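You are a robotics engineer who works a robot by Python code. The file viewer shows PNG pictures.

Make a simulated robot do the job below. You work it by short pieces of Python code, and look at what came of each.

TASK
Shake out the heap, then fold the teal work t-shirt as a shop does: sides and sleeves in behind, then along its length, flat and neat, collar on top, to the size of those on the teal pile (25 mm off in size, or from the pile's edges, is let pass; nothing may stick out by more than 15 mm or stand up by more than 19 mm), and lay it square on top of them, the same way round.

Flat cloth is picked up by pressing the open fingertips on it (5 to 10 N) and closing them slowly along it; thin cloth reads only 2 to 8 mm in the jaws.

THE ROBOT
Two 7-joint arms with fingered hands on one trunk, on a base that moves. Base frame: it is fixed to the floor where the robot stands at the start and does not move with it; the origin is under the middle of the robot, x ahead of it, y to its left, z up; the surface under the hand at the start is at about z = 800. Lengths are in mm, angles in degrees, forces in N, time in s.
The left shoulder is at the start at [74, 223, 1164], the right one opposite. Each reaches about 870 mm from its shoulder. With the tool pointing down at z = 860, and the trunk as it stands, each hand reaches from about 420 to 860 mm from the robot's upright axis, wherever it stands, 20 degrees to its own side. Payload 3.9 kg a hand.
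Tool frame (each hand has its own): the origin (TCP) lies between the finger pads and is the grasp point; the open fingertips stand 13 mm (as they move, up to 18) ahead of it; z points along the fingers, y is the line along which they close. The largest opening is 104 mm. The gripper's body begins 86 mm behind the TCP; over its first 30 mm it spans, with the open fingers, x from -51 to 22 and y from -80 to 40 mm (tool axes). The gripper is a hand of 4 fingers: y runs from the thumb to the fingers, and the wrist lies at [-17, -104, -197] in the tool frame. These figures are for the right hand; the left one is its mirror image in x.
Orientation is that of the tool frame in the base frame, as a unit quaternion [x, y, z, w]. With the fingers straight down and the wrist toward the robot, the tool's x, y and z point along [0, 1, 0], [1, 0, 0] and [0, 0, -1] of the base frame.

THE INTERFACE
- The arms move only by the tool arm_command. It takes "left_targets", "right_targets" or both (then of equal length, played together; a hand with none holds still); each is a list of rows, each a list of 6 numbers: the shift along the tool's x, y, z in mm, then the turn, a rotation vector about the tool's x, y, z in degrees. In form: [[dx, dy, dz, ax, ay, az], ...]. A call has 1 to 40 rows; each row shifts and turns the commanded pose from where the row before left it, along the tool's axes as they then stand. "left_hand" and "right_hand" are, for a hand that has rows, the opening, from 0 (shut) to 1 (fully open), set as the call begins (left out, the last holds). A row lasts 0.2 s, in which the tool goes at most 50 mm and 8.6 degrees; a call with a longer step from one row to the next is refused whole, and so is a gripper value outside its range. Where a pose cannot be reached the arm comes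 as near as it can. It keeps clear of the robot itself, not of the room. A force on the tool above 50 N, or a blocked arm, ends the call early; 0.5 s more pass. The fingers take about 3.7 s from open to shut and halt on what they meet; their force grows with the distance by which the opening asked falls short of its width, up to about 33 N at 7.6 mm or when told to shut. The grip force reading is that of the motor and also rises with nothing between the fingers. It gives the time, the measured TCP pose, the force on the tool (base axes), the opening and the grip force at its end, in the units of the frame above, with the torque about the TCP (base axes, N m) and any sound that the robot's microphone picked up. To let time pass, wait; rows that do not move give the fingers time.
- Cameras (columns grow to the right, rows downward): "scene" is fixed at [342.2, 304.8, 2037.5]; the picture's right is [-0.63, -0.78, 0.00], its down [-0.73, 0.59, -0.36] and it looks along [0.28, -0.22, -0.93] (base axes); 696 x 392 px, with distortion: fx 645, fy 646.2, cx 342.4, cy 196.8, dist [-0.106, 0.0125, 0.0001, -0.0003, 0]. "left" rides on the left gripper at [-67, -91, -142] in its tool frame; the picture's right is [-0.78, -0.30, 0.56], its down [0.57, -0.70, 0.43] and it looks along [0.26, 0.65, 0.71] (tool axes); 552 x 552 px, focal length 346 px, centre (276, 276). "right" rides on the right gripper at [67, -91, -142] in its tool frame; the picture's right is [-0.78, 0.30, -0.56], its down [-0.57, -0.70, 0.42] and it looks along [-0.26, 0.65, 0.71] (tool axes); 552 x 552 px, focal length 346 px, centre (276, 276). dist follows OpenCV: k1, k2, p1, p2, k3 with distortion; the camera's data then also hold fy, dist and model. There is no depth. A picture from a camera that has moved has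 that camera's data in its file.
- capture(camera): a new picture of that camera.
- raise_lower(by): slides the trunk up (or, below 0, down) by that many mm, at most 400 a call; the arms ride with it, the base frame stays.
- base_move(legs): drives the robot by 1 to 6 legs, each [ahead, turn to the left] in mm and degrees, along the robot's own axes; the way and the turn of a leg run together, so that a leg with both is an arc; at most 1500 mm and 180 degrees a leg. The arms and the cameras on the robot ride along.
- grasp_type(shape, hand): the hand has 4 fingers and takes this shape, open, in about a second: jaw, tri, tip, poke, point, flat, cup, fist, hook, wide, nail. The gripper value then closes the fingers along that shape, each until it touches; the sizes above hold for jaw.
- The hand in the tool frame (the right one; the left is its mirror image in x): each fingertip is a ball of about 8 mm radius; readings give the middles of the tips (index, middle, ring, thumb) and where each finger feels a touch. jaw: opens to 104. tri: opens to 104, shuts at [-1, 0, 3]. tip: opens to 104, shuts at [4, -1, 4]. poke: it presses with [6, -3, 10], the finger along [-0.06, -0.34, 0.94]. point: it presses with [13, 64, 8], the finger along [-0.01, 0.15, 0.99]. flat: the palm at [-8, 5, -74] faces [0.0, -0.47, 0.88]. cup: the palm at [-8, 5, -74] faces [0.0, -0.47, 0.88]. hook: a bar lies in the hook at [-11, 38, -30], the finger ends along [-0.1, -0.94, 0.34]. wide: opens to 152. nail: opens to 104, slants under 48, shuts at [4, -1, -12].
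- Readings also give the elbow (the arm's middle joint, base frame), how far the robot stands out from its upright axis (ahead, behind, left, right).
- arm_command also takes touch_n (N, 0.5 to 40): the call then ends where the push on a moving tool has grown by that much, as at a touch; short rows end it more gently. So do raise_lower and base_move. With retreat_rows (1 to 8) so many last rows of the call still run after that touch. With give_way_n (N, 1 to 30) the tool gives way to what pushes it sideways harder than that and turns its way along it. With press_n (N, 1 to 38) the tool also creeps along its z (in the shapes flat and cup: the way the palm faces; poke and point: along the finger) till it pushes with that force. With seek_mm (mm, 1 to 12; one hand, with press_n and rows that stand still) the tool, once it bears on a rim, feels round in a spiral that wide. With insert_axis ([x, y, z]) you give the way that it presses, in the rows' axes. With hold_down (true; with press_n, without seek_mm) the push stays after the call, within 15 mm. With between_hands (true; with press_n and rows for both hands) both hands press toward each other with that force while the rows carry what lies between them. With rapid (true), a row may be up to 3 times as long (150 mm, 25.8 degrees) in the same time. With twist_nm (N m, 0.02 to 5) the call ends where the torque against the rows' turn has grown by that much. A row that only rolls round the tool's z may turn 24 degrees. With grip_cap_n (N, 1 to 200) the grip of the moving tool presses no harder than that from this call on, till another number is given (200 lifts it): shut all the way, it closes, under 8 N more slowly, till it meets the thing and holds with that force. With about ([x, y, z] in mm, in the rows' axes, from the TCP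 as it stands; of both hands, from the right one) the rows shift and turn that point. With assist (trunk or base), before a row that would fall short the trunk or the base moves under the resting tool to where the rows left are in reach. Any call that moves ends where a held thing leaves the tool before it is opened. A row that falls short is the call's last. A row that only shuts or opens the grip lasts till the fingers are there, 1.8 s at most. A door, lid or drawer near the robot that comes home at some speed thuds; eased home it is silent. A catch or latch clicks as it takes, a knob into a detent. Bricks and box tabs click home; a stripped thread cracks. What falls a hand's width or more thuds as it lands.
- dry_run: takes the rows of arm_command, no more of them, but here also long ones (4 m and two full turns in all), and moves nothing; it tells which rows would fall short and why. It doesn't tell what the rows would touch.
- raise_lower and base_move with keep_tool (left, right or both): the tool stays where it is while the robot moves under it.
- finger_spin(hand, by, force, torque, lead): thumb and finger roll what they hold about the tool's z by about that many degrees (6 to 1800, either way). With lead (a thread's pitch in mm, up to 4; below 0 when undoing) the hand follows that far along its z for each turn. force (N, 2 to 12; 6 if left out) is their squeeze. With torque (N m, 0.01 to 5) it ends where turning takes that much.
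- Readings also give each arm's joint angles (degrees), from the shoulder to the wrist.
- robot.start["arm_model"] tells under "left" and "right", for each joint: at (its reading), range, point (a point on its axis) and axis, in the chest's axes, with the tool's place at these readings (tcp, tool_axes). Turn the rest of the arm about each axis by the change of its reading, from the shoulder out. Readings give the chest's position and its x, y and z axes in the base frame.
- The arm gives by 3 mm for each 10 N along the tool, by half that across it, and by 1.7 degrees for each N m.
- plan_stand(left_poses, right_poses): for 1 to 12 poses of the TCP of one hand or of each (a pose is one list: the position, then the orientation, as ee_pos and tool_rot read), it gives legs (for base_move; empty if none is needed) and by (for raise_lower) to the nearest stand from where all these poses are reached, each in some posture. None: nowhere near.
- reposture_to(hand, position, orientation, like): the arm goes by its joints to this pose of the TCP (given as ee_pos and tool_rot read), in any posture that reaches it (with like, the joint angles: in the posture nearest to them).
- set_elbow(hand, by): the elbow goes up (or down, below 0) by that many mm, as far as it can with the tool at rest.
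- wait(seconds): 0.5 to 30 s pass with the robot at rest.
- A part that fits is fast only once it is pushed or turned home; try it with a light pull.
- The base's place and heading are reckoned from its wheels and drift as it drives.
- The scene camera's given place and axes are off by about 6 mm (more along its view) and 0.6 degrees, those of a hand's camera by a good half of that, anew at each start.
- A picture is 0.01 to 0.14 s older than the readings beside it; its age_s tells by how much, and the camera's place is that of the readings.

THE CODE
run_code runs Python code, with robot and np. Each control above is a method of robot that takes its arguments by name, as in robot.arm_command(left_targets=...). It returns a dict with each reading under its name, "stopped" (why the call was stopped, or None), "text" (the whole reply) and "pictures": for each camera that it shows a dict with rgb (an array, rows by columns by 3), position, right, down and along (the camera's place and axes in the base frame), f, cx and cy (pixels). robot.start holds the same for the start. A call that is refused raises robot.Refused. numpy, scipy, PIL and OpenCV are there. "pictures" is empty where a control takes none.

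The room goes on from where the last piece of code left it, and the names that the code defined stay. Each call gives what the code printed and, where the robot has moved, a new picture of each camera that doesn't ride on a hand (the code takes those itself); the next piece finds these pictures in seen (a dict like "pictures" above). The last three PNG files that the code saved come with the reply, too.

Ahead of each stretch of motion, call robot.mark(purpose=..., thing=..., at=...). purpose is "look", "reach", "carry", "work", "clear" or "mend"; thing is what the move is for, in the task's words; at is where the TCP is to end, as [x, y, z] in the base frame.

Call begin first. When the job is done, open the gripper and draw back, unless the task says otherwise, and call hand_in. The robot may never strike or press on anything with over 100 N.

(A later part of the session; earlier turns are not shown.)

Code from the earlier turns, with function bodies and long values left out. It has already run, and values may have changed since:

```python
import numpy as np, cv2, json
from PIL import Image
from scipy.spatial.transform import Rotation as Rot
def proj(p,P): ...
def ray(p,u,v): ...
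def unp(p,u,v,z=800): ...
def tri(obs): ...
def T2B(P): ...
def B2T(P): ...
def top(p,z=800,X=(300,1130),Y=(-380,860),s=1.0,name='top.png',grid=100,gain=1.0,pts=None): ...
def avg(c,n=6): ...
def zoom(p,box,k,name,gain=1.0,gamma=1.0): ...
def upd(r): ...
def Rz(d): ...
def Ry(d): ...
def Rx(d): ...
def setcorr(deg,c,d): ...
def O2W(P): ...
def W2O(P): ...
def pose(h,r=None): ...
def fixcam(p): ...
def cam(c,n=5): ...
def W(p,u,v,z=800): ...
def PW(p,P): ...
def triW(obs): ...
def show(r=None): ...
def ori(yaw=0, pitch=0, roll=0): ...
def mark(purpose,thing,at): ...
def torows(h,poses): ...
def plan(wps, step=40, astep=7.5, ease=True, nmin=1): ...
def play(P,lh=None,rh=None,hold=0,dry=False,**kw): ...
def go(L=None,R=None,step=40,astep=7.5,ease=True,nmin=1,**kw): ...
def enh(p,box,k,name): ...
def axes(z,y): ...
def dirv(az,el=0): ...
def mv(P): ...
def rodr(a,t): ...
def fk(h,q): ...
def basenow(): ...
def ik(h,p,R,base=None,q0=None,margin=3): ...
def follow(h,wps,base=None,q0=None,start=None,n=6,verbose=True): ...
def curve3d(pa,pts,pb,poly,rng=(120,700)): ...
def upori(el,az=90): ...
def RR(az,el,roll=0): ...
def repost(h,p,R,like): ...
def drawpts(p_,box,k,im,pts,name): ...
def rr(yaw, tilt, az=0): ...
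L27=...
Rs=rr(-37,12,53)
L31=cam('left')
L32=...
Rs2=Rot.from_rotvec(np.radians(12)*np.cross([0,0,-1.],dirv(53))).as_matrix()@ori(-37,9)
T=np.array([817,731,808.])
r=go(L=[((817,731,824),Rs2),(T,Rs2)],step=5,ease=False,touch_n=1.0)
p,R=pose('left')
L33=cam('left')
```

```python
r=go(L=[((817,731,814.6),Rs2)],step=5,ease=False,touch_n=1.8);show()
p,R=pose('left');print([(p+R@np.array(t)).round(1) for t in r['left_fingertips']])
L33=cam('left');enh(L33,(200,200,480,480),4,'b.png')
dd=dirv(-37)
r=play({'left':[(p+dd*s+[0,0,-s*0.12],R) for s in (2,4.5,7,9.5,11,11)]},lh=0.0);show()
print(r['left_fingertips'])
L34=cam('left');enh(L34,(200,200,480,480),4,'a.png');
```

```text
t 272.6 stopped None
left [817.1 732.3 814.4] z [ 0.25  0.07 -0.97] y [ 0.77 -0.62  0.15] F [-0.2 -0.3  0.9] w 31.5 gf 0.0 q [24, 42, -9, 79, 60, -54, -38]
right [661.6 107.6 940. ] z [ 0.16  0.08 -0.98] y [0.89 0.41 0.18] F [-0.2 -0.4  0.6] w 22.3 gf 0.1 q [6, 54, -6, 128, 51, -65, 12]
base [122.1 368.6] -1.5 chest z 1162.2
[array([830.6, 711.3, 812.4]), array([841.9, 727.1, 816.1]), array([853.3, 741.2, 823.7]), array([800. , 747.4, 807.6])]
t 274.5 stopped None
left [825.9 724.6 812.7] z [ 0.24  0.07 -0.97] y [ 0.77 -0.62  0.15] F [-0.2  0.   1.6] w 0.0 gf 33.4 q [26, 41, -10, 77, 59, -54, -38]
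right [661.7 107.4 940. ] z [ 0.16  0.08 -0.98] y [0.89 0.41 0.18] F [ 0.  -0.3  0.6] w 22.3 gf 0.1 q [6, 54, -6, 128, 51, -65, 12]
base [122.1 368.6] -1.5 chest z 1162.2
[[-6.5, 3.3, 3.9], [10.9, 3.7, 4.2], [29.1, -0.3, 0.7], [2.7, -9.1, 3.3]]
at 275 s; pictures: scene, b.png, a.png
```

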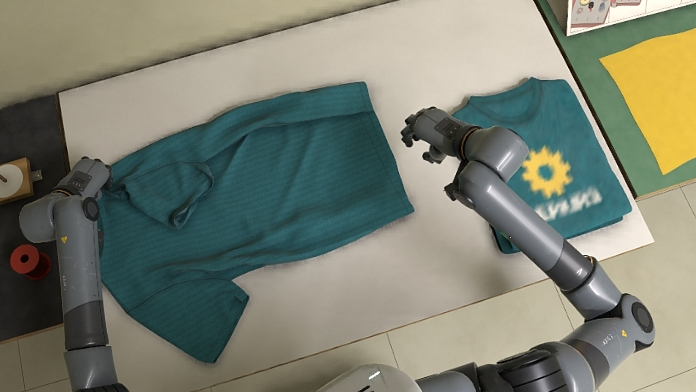

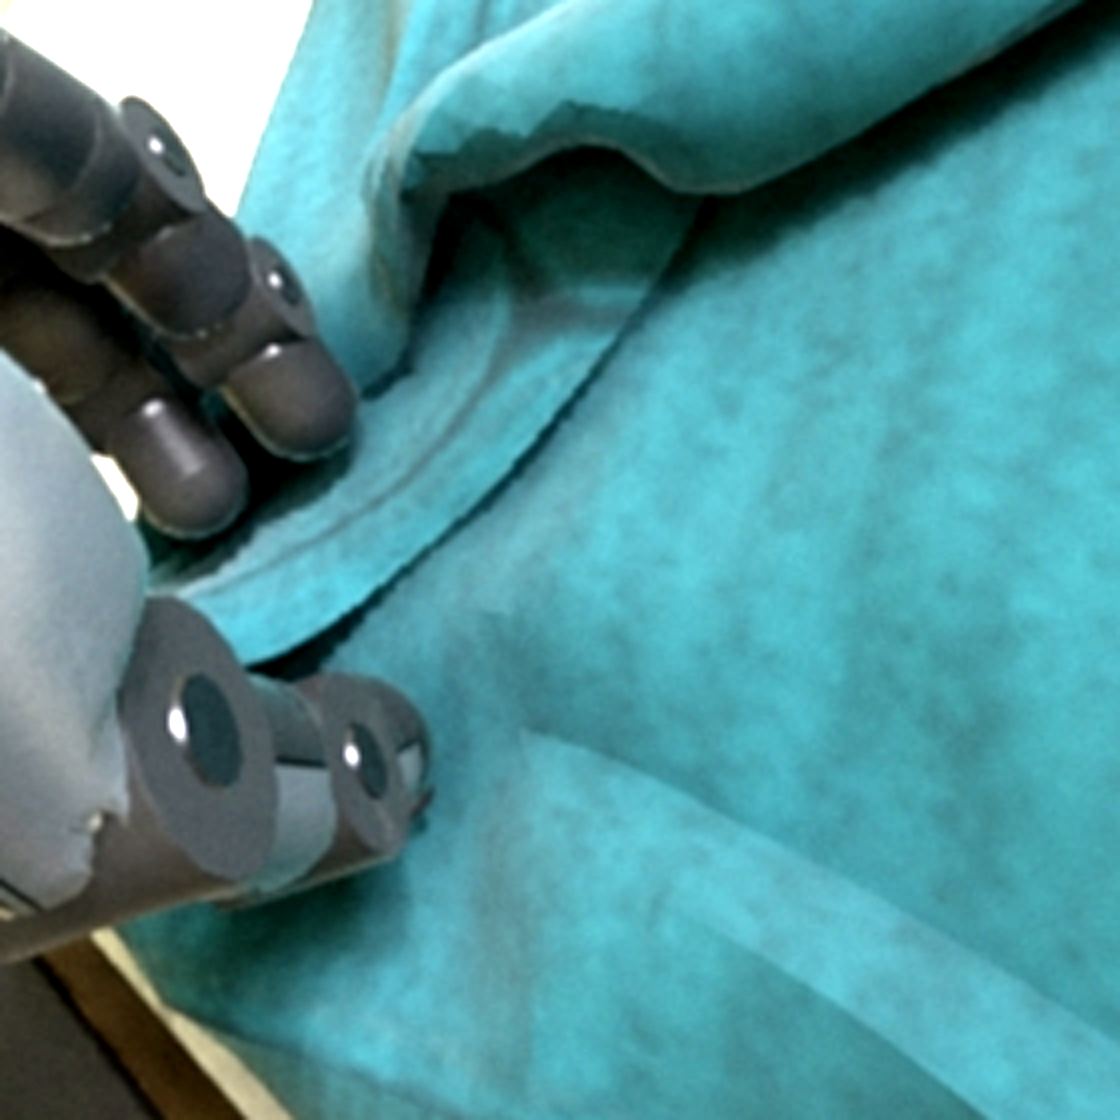

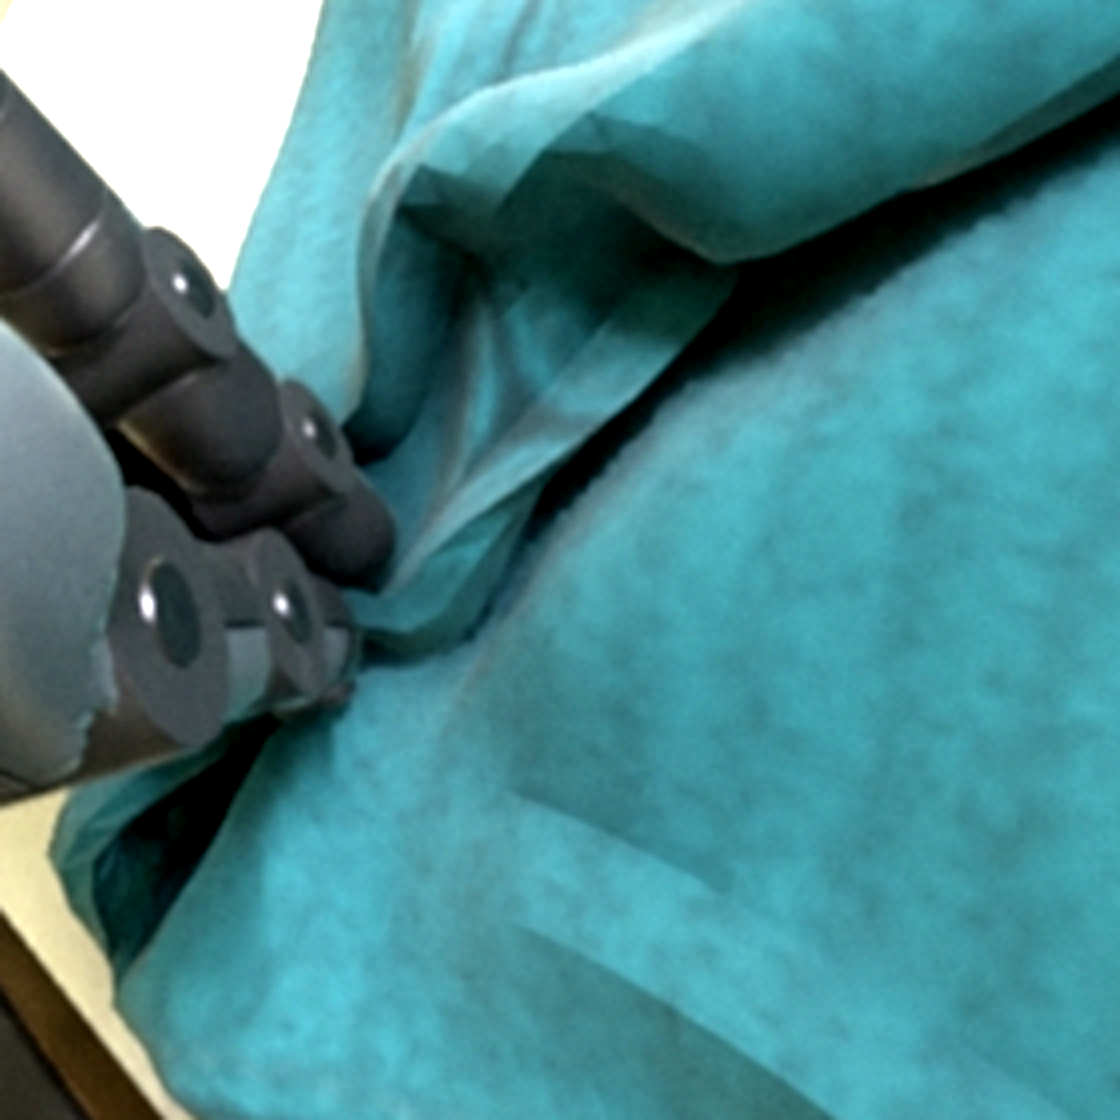

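```python
mark('mend','far shoulder flap of the t-shirt',(840,742,836))
r=go(L=[((829,729,828),Rs2),((839,742,836),Rs2)],step=9);show()
L35=cam('left');enh(L35,(160,130,552,552),2.5,'a.png')
top(L35,812,X=(720,920),Y=(620,820),s=5,name='b.png',gain=1.6,grid=20);
```

```text
t 276.1 stopped None
left [838.6 741.9 836.2] z [ 0.25  0.07 -0.97] y [ 0.77 -0.62  0.16] F [-0.2 -0.3  0.2] w 0.0 gf 33.5 q [29, 42, -9, 74, 61, -56, -40]
right [661.6 107.6 940. ] z [ 0.16  0.08 -0.98] y [0.89 0.41 0.18] F [ 0.  -0.3  0.4] w 22.3 gf 0.1 q [6, 54, -6, 128, 51, -65, 12]
base [122.1 368.6] -1.5 chest z 1162.2
at 276 s; pictures: scene, a.png, b.png
```

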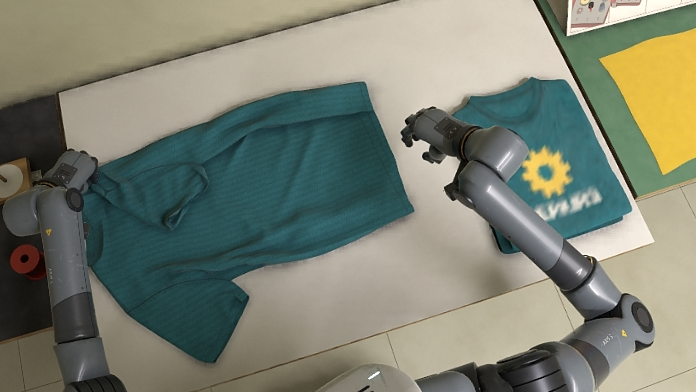

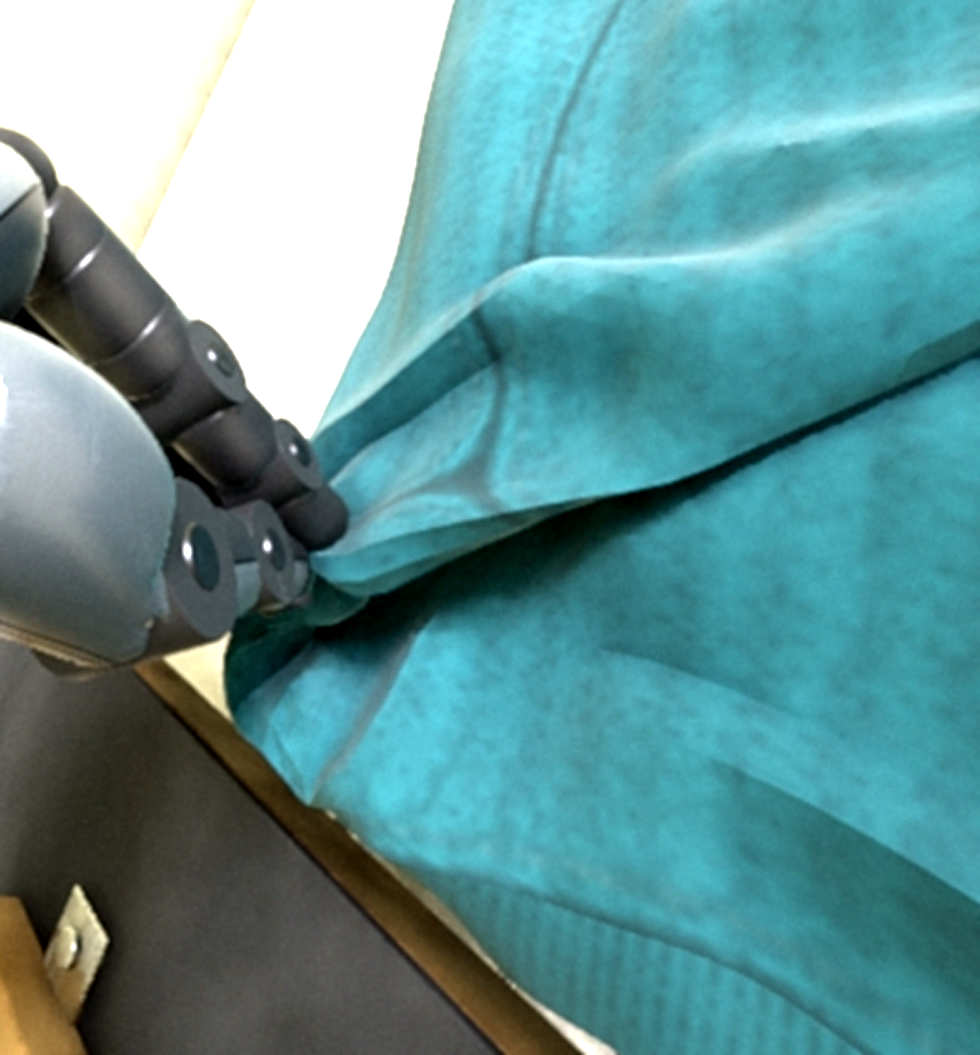

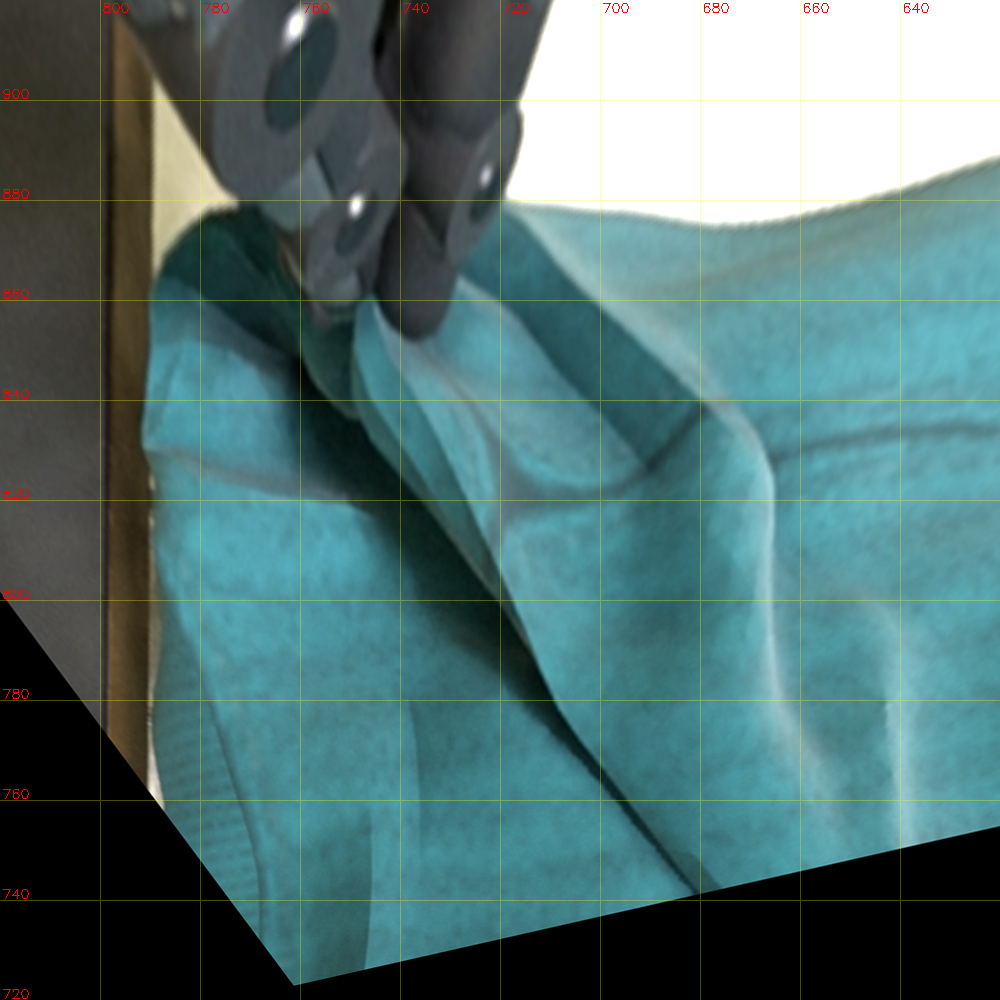

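```python
Rs3=Rot.from_rotvec(np.radians(12)*np.cross([0,0,-1.],dirv(53))).as_matrix()@ori(-33,28)
mark('mend','far shoulder flap of the t-shirt',(866,744,838))
r=go(L=[((856,744,846),None),((868,743,838),Rs3)],step=8,astep=4);show()
L36=cam('left');enh(L36,(160,130,552,552),2.5,'a.png')
top(L36,812,X=(740,940),Y=(620,820),s=5,name='b.png',gain=1.6,grid=20)
S18=cam('scene');top(S18,812,X=(630,960),Y=(430,830),s=2.8,name='c.png',gain=1.6,grid=50);
```

```text
t 278.5 stopped None
left [868.  743.5 838.4] z [ 0.5  -0.11 -0.86] y [ 0.68 -0.56  0.47] F [-0.1 -0.1  0.7] w 0.0 gf 33.0 q [28, 37, 1, 67, 78, -45, -62]
right [661.7 107.5 940. ] z [ 0.16  0.08 -0.98] y [0.89 0.41 0.18] F [ 0.1 -0.4  1. ] w 22.3 gf 0.1 q [6, 54, -6, 128, 51, -65, 12]
base [122.1 368.6] -1.5 chest z 1162.2
at 280 s; pictures: scene, a.png, b.png, c.png
```

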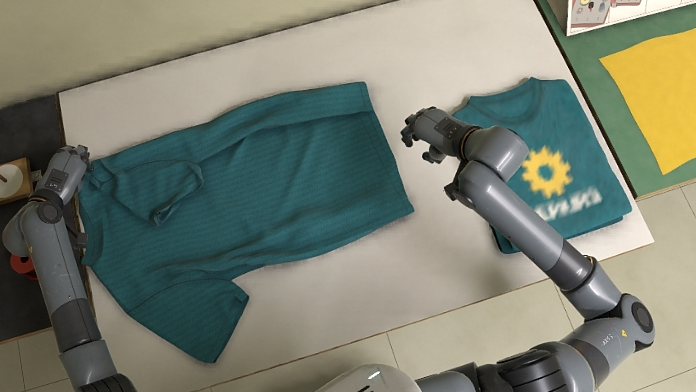

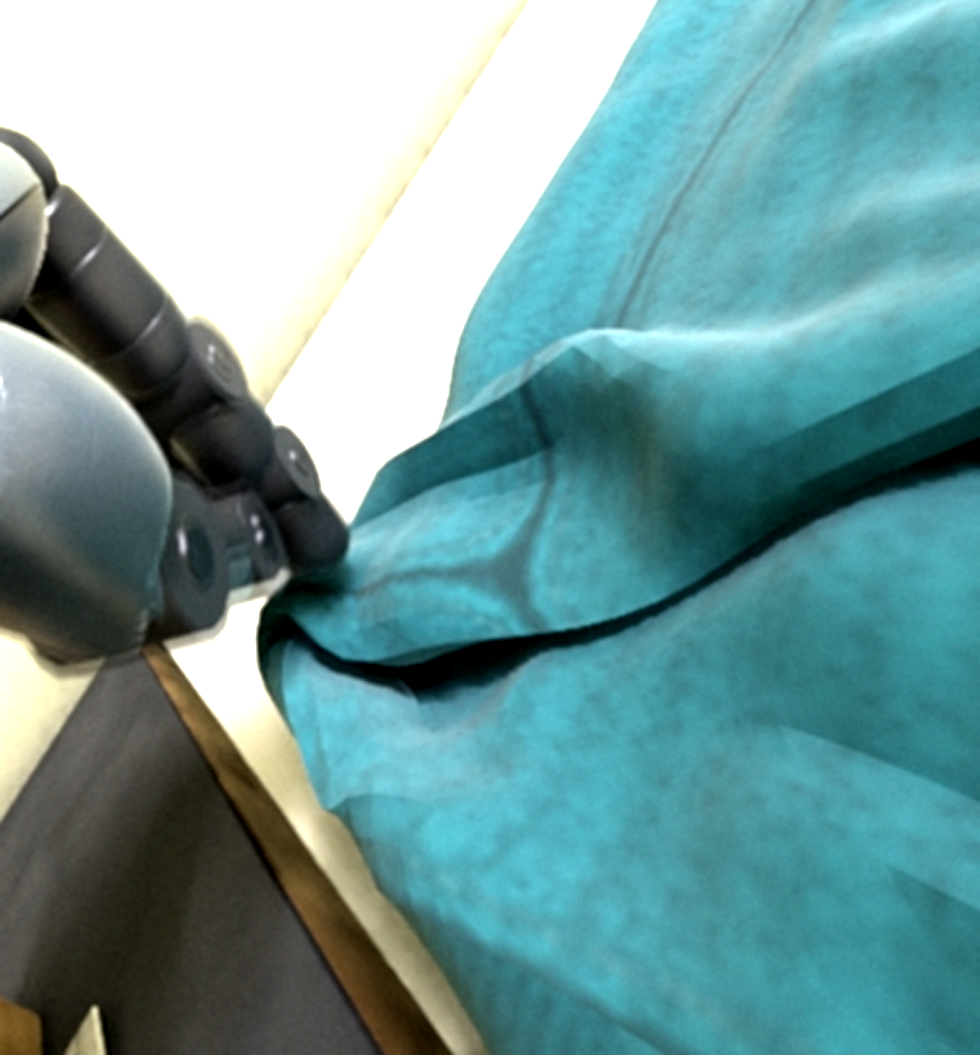

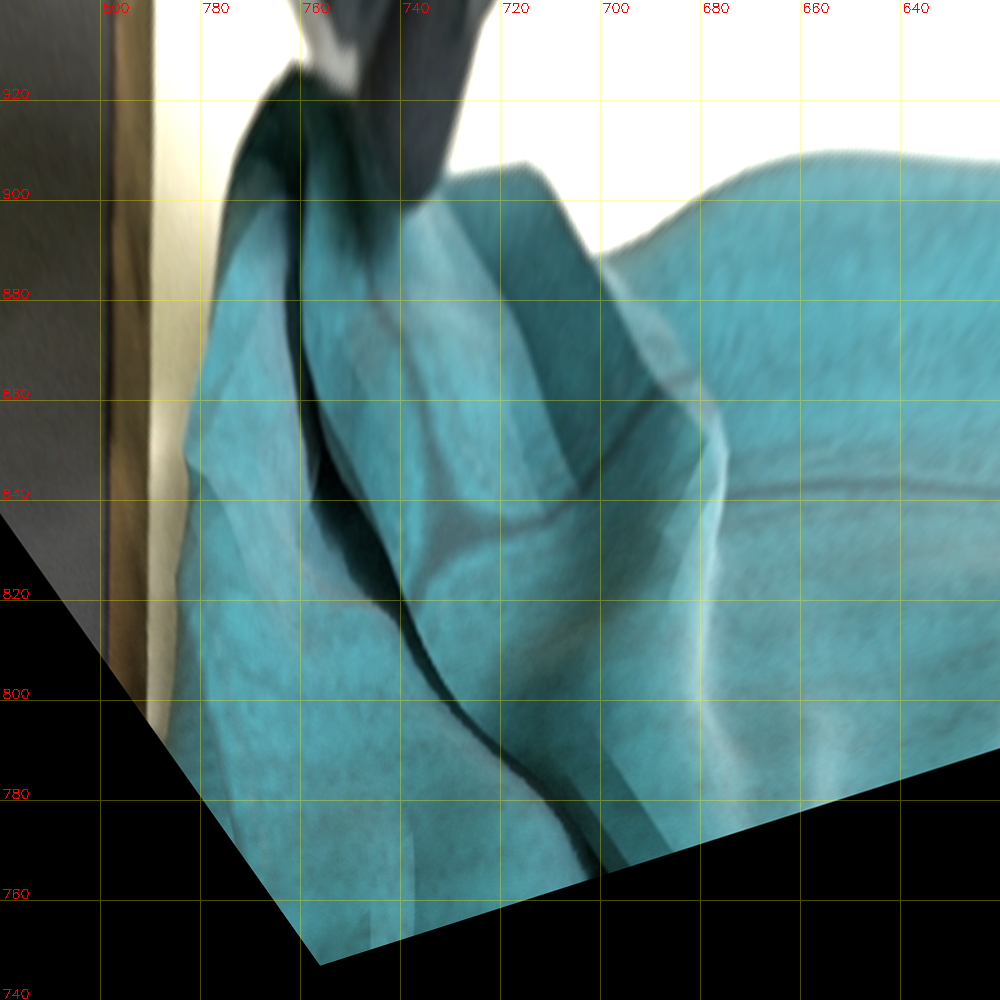

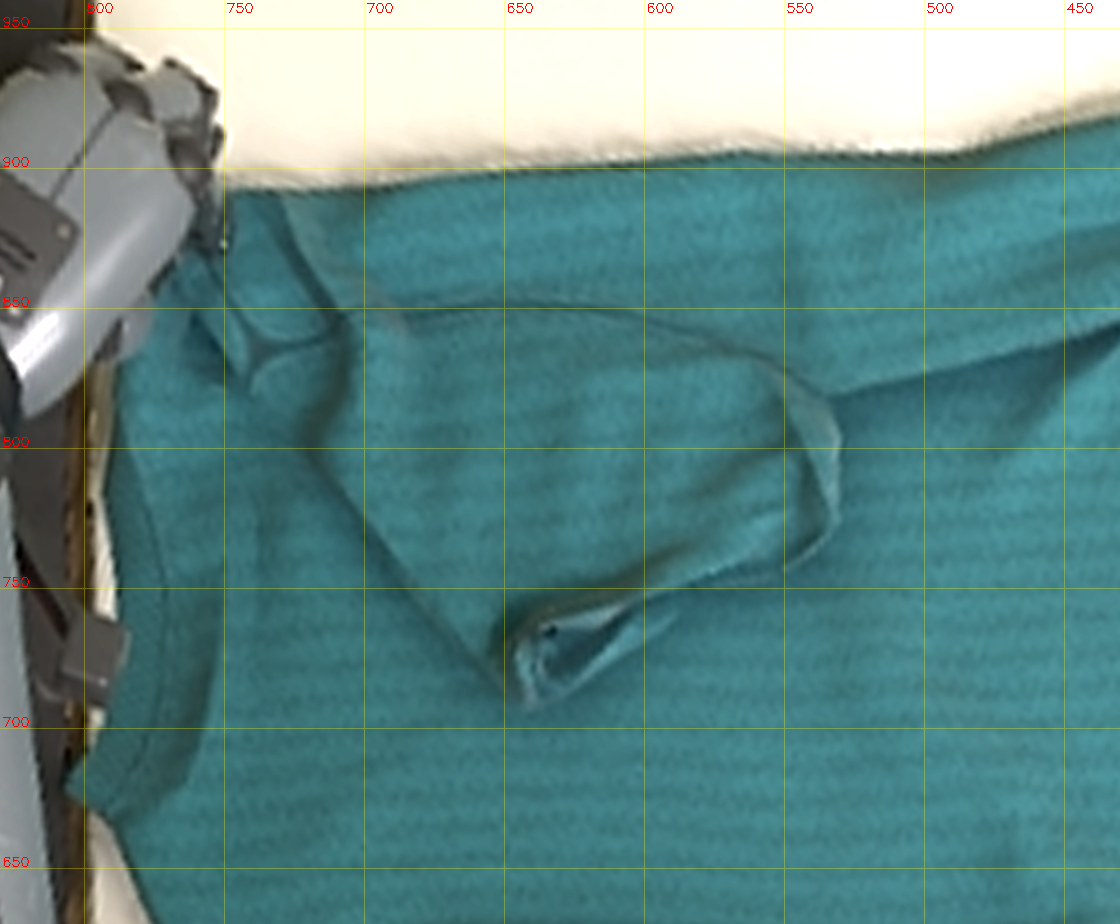

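```python
r=go(L=[((865,745,826),Rs3)],step=6)
mark('clear','far shoulder flap of the t-shirt',(800,690,890))
r=upd(robot.arm_command(left_targets=[[0]*6]*1,left_hand=0.22))
r=go(L=[((856,745,848),Rs3),((825,715,885),ori(-5,12)),((795,672,890),ori(45,0))],step=25,astep=8);show()
L37=cam('left');enh(L37,(0,0,552,552),2,'a.png')
top(L37,812,X=(690,940),Y=(560,820),s=4,name='b.png',gain=1.6,grid=20)
S19=cam('scene');top(S19,812,X=(630,960),Y=(430,830),s=2.8,name='c.png',gain=1.6,grid=50);
```

```text
t 285.7 stopped None
left [794.5 671.4 889.5] z [ 0.  0. -1.] y [0.71 0.71 0.  ] F [-0.3 -0.   0.1] w 21.4 gf 0.1 q [33, 19, -10, 85, -8, -94, 57]
right [661.6 107.6 940.1] z [ 0.16  0.08 -0.98] y [0.89 0.41 0.18] F [ 0.2 -0.6  0.4] w 22.3 gf 0.0 q [6, 54, -6, 128, 51, -65, 12]
base [122.1 368.6] -1.5 chest z 1162.2
at 286 s; pictures: scene, a.png, b.png, c.png
```

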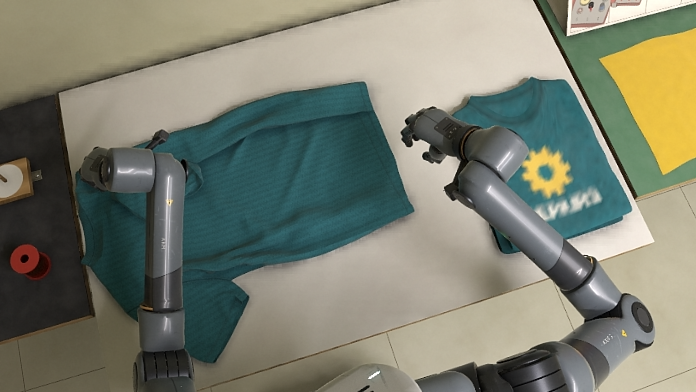

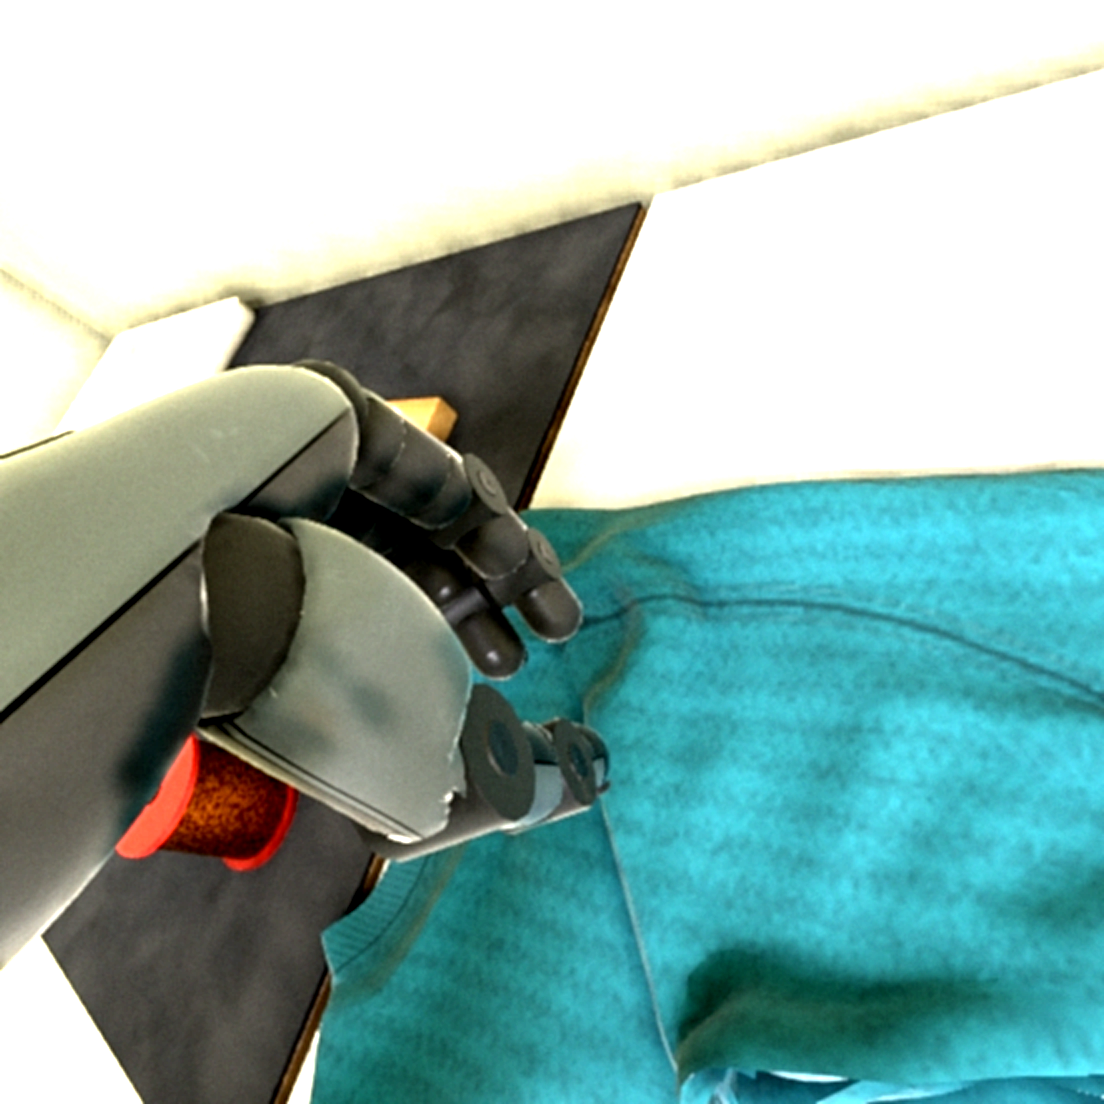

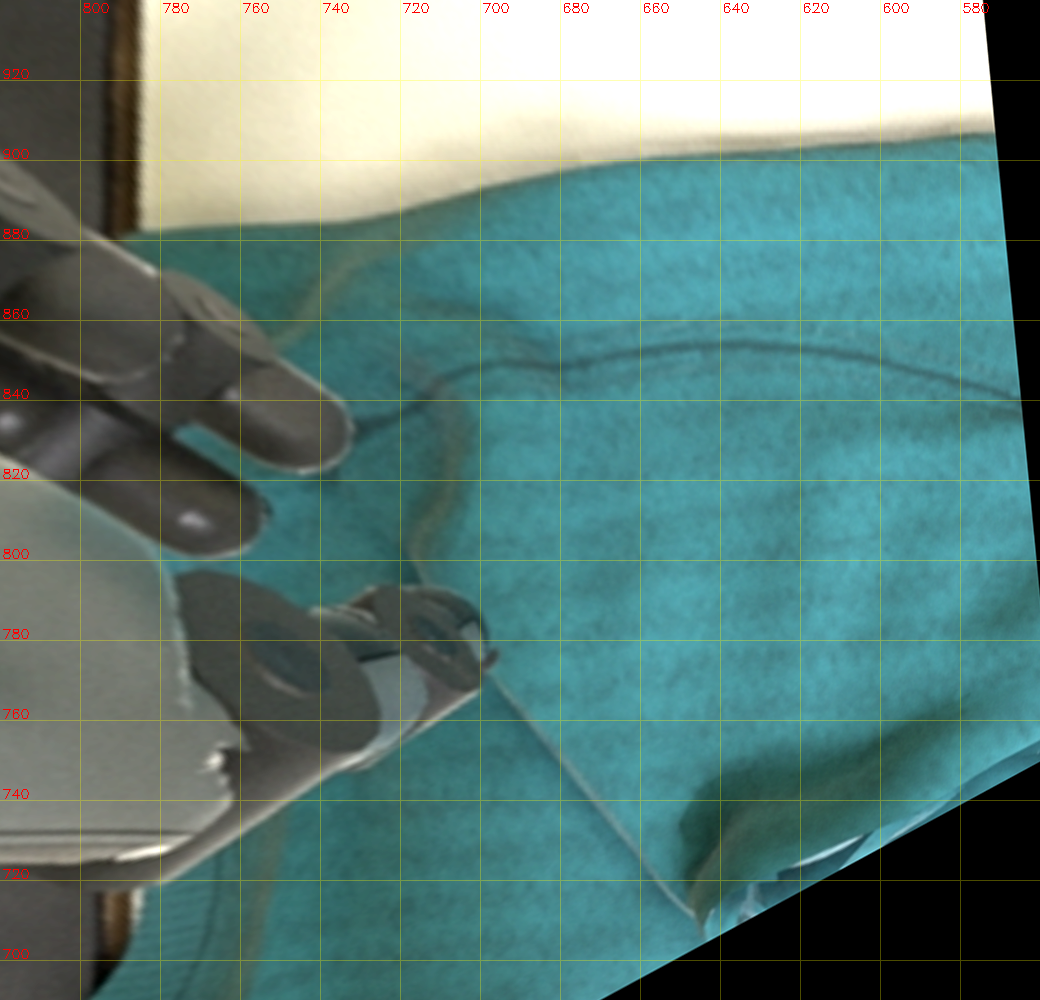

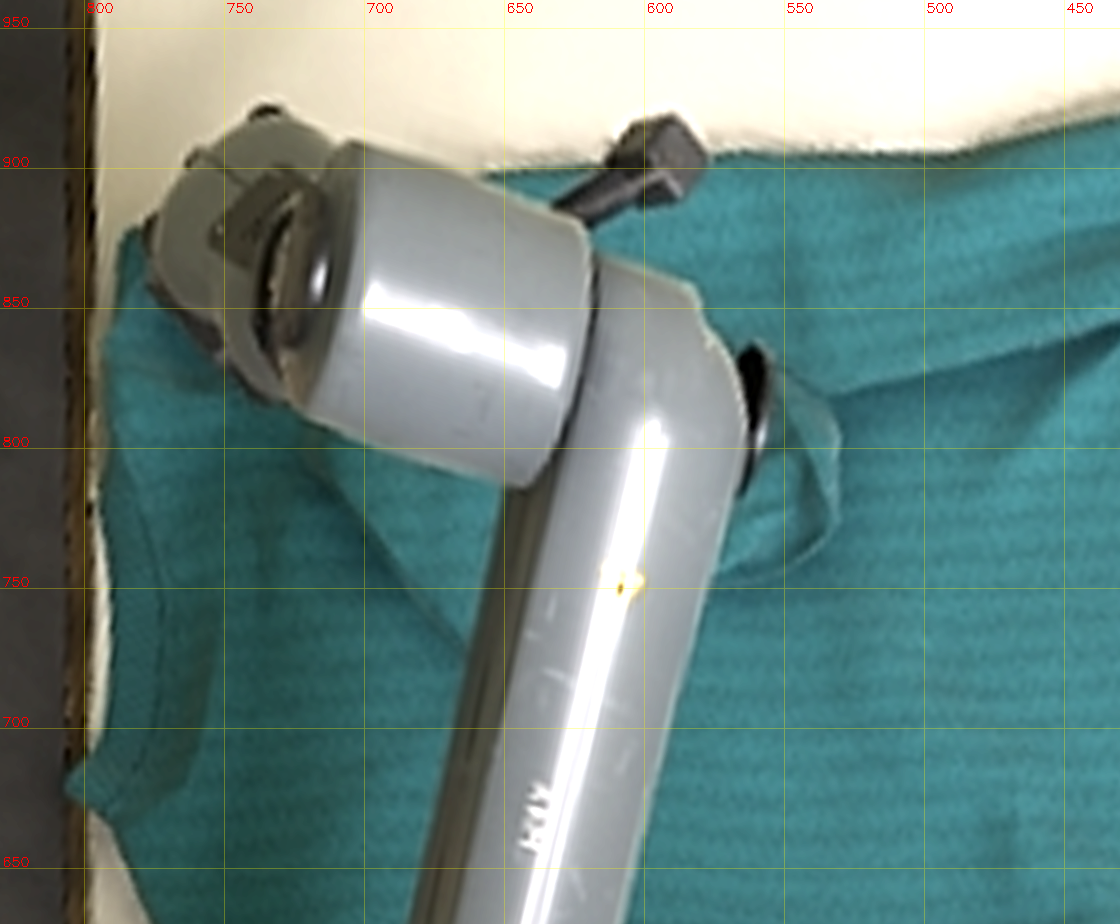

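```python
Rr=ori(33,0)
wps=[((784,642,845),Rr),((776,636,822),Rr),((740,613,821),Rr),((700,588,821),Rr),((678,574,823),Rr),((650,566,880),ori(38,0))]
follow('left',wps)
P=plan({'left':wps},step=15)
d=play(P,dry=True)
if 'every row' in d['text']:
    mark('mend','cuff of the far sleeve',wps[-1][0])
    r=play(P,lh=0.27);show()
    L38=cam('left');enh(L38,(0,0,552,552),2,'a.png')
    S20=cam('scene');top(S20,808,X=(380,1000),Y=(100,830),s=1.6,name='c.png',gain=1.6,grid=50);
```

```text
left [784. 642. 845.] err 0/0 [ 26  18 -13  88  -5 -86  51] elb [364. 657. 929.] wr [ 687.  599. 1042.]
left [776. 636. 822.] err 0/0 [ 24  18 -14  88  -6 -84  52] elb [352. 655. 921.] wr [ 679.  593. 1019.]
left [740. 613. 821.] err 0/0 [ 19  16 -16  96  -9 -87  54] elb [325. 651. 906.] wr [ 643.  570. 1018.]
left [700. 588. 821.] err 0/0 [ 13  14 -19 105 -13 -91  56] elb [296. 645. 893.] wr [ 603.  545. 1018.]
left [678. 574. 823.] err 0/0 [ 10  13 -22 109 -15 -93  57] elb [281. 641. 888.] wr [ 581.  531. 1020.]
left [650. 566. 880.] err 0/0 [  12   11  -22  117  -19 -106   57] elb [290. 629. 888.] wr [ 557.  515. 1076.]
every row is in reach
left fingertips at the last pose, as now bent (base frame): [[851.0, 302.0, 876.0], [845.0, 320.0, 876.0], [839.0, 339.0, 879.0], [811.0, 298.0, 877.0]]
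t 289.9 stopped None
left [650.2 567.1 879.6] z [ 0.01 -0.   -1.  ] y [0.79 0.61 0.  ] F [-0.3 -0.2  0.3] w 26.7 gf 0.0 q [12, 12, -22, 117, -19, -106, 58]
right [661.6 107.6 939.9] z [ 0.16  0.08 -0.98] y [0.89 0.41 0.18] F [ 0.1 -0.3  0.4] w 22.3 gf 0.1 q [6, 54, -6, 128, 51, -65, 12]
base [122.  368.6] -1.5 chest z 1162.1
at 290 s; pictures: scene, a.png, c.png
```

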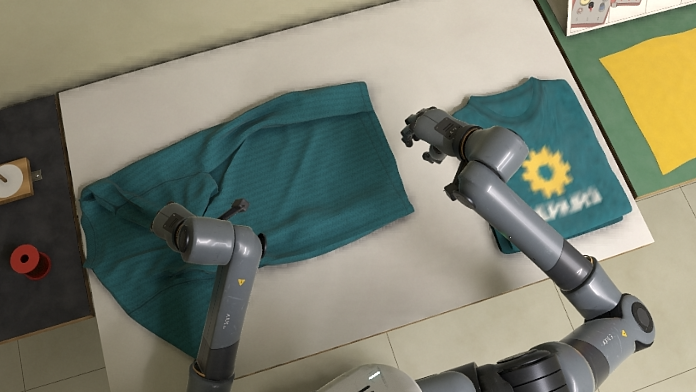

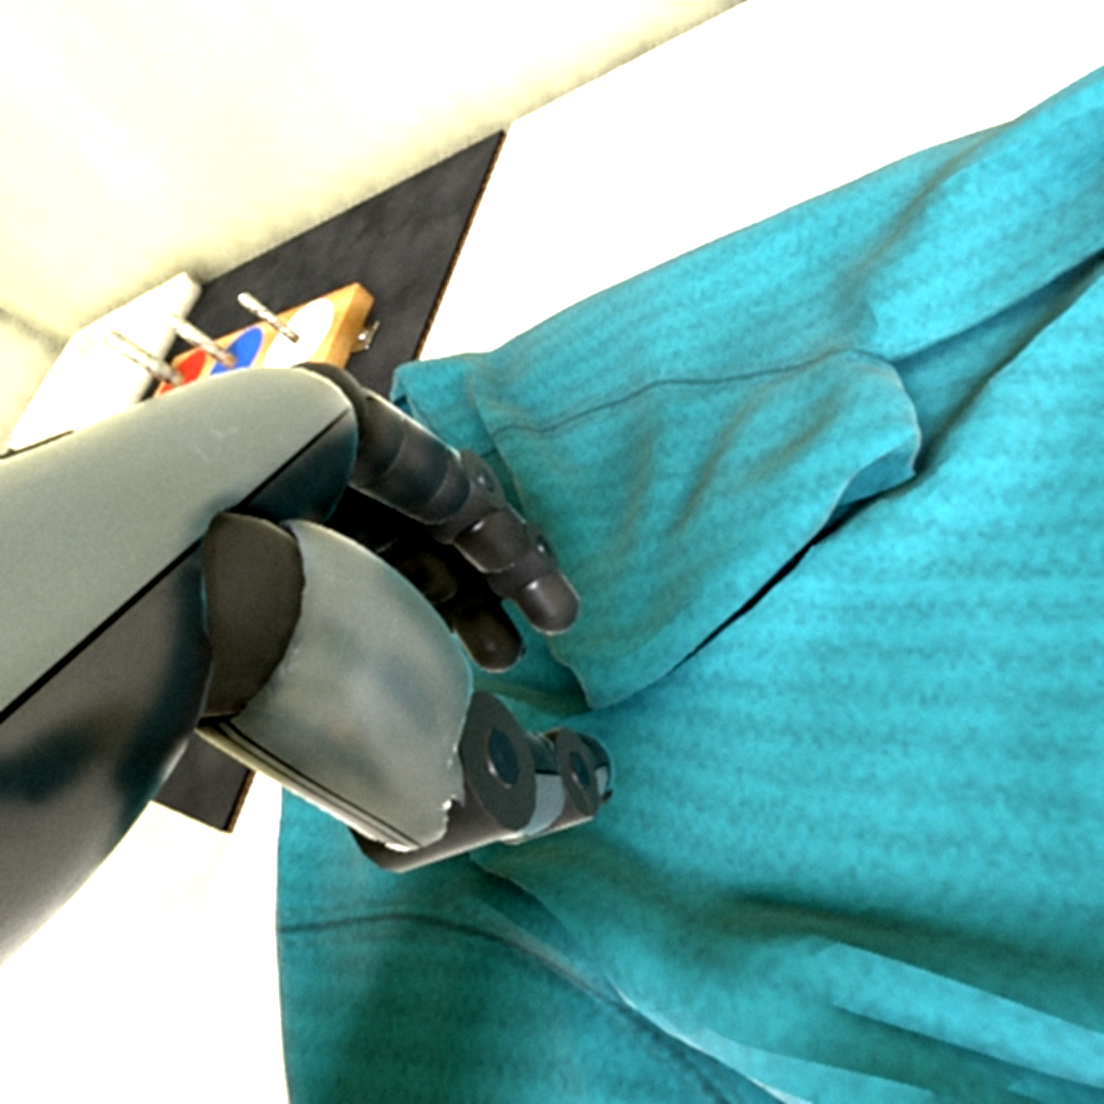

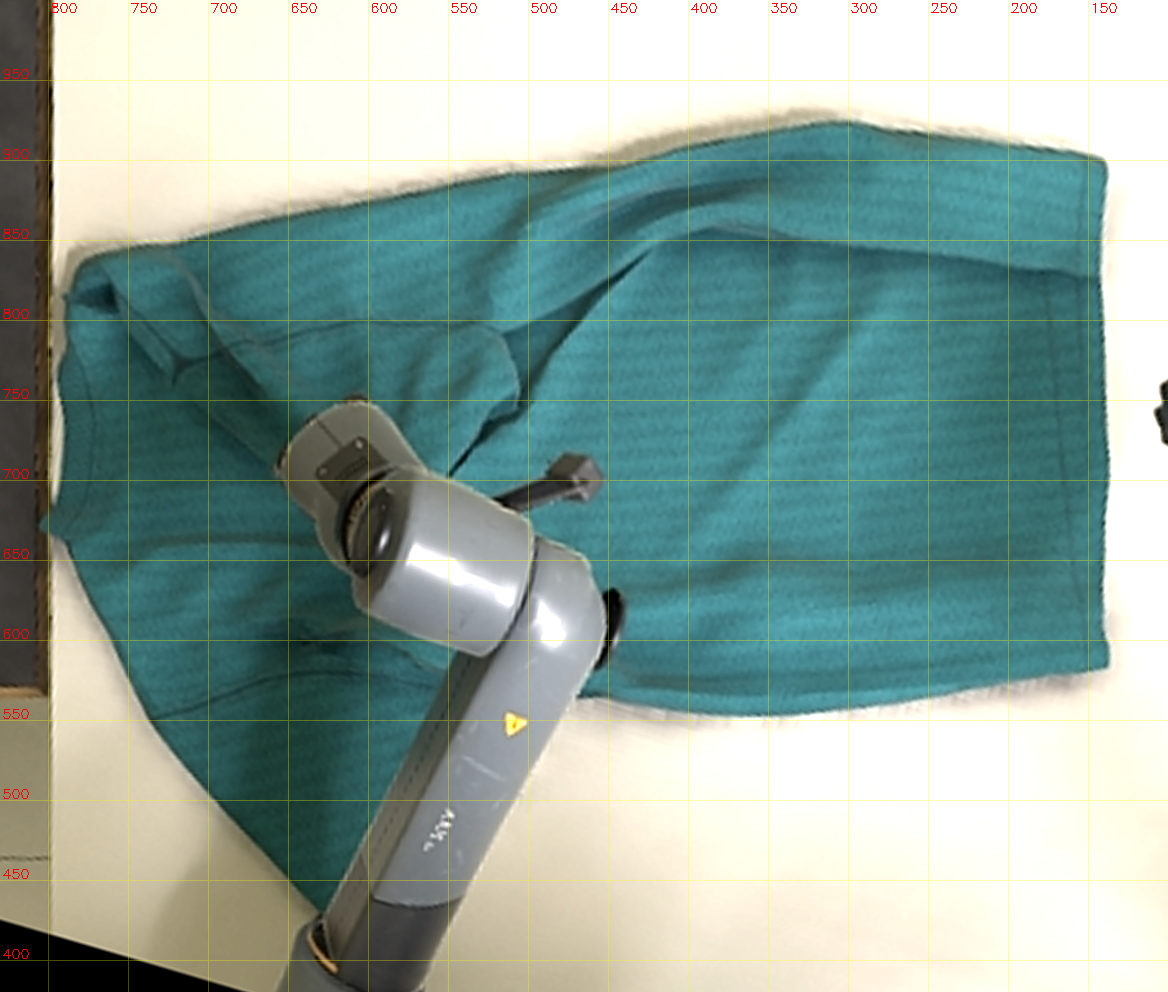

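```python
pics=[k for k,v in globals().items() if isinstance(v,dict) and 'rgb' in v and k.startswith('S')]
print(pics)
ims=[]
for k in ['S5','S6','S7','S8']:
    if k in globals():
        im=top(globals()[k],805,X=(370,1130),Y=(80,850),s=0.8,name=None,gain=1.5,grid=100);cv2.putText(im,k,(300,40),0,1,(255,0,0),2);ims.append(im)
while len(ims)<4: ims.append(np.zeros_like(ims[0]))
Image.fromarray(np.vstack([np.hstack(ims[:2]),np.hstack(ims[2:])])).save('a.png')
```

```text
['S0', 'S1', 'S2', 'S3', 'S4', 'S5', 'S6', 'S7', 'S8', 'S9', 'S10', 'S11', 'S12', 'S13', 'S14', 'S15', 'S16', 'S17', 'S18', 'S19', 'S20']
at 290 s; pictures: a.png
```

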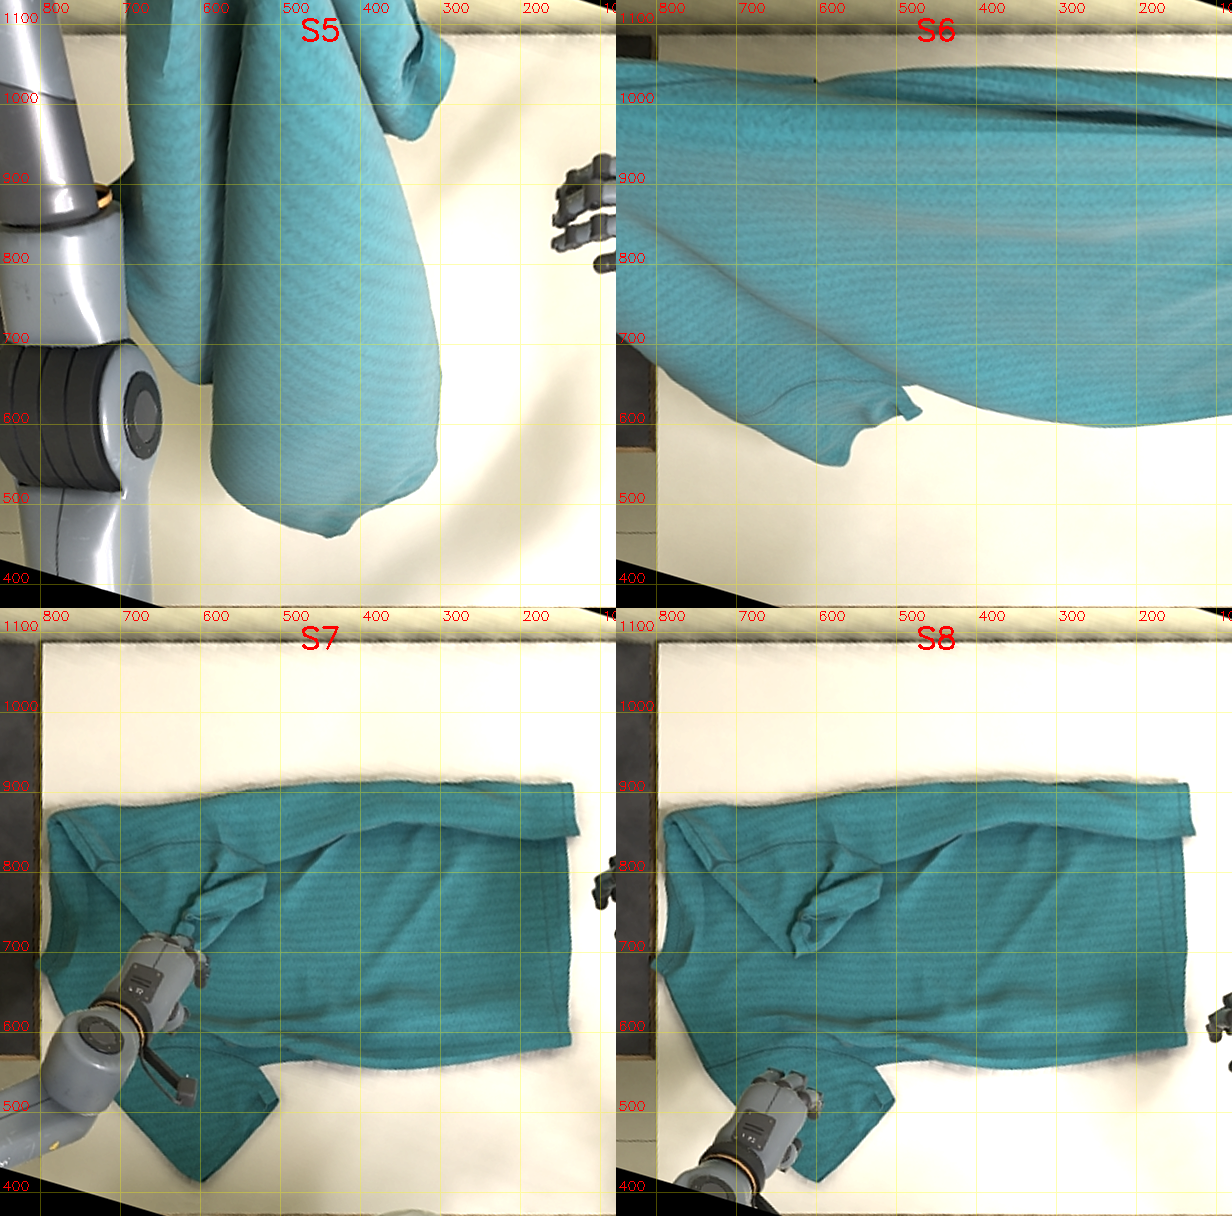

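```python
def tl(R,tilt,az): return Rot.from_rotvec(np.radians(tilt)*np.cross([0,0,-1.],dirv(az))).as_matrix()@R
Rs2=tl(ori(-40,9),12,50)
wps=[((730,660,890),ori(0,4)),((798,738,852),Rs2)]
P=plan({'left':wps},step=32,astep=8)
d=play(P,dry=True)
if 'every row' in d['text']:
    mark('mend','far shoulder flap of the t-shirt',wps[-1][0])
    r=play(P,lh=0.3);show()
    L39=cam('left');enh(L39,(160,130,552,552),2.5,'a.png')
    top(L39,810,X=(700,880),Y=(640,820),s=6,name='b.png',gain=1.7,grid=20)
    S21=cam('scene');top(S21,808,X=(380,1000),Y=(100,830),s=1.6,name='c.png',gain=1.6,grid=50);
```

```text
every row is in reach
left fingertips at the last pose, as now bent (base frame): [[1032.0, 388.0, 850.0], [1049.0, 398.0, 854.0], [1066.0, 407.0, 861.0], [1020.0, 431.0, 846.0]]
t 292.8 stopped None
left [797.9 738.6 852.3] z [ 0.25  0.06 -0.97] y [ 0.74 -0.66  0.15] F [ 0.1 -0.1  0. ] w 30.2 gf 0.0 q [22, 40, 0, 86, 59, -64, -41]
right [661.7 107.5 939.9] z [ 0.16  0.08 -0.98] y [0.89 0.41 0.18] F [ 0.  -0.6  0.3] w 22.3 gf 0.0 q [6, 54, -6, 128, 51, -65, 12]
base [122.  368.6] -1.5 chest z 1162.1
at 293 s; pictures: scene, a.png, b.png, c.png
```

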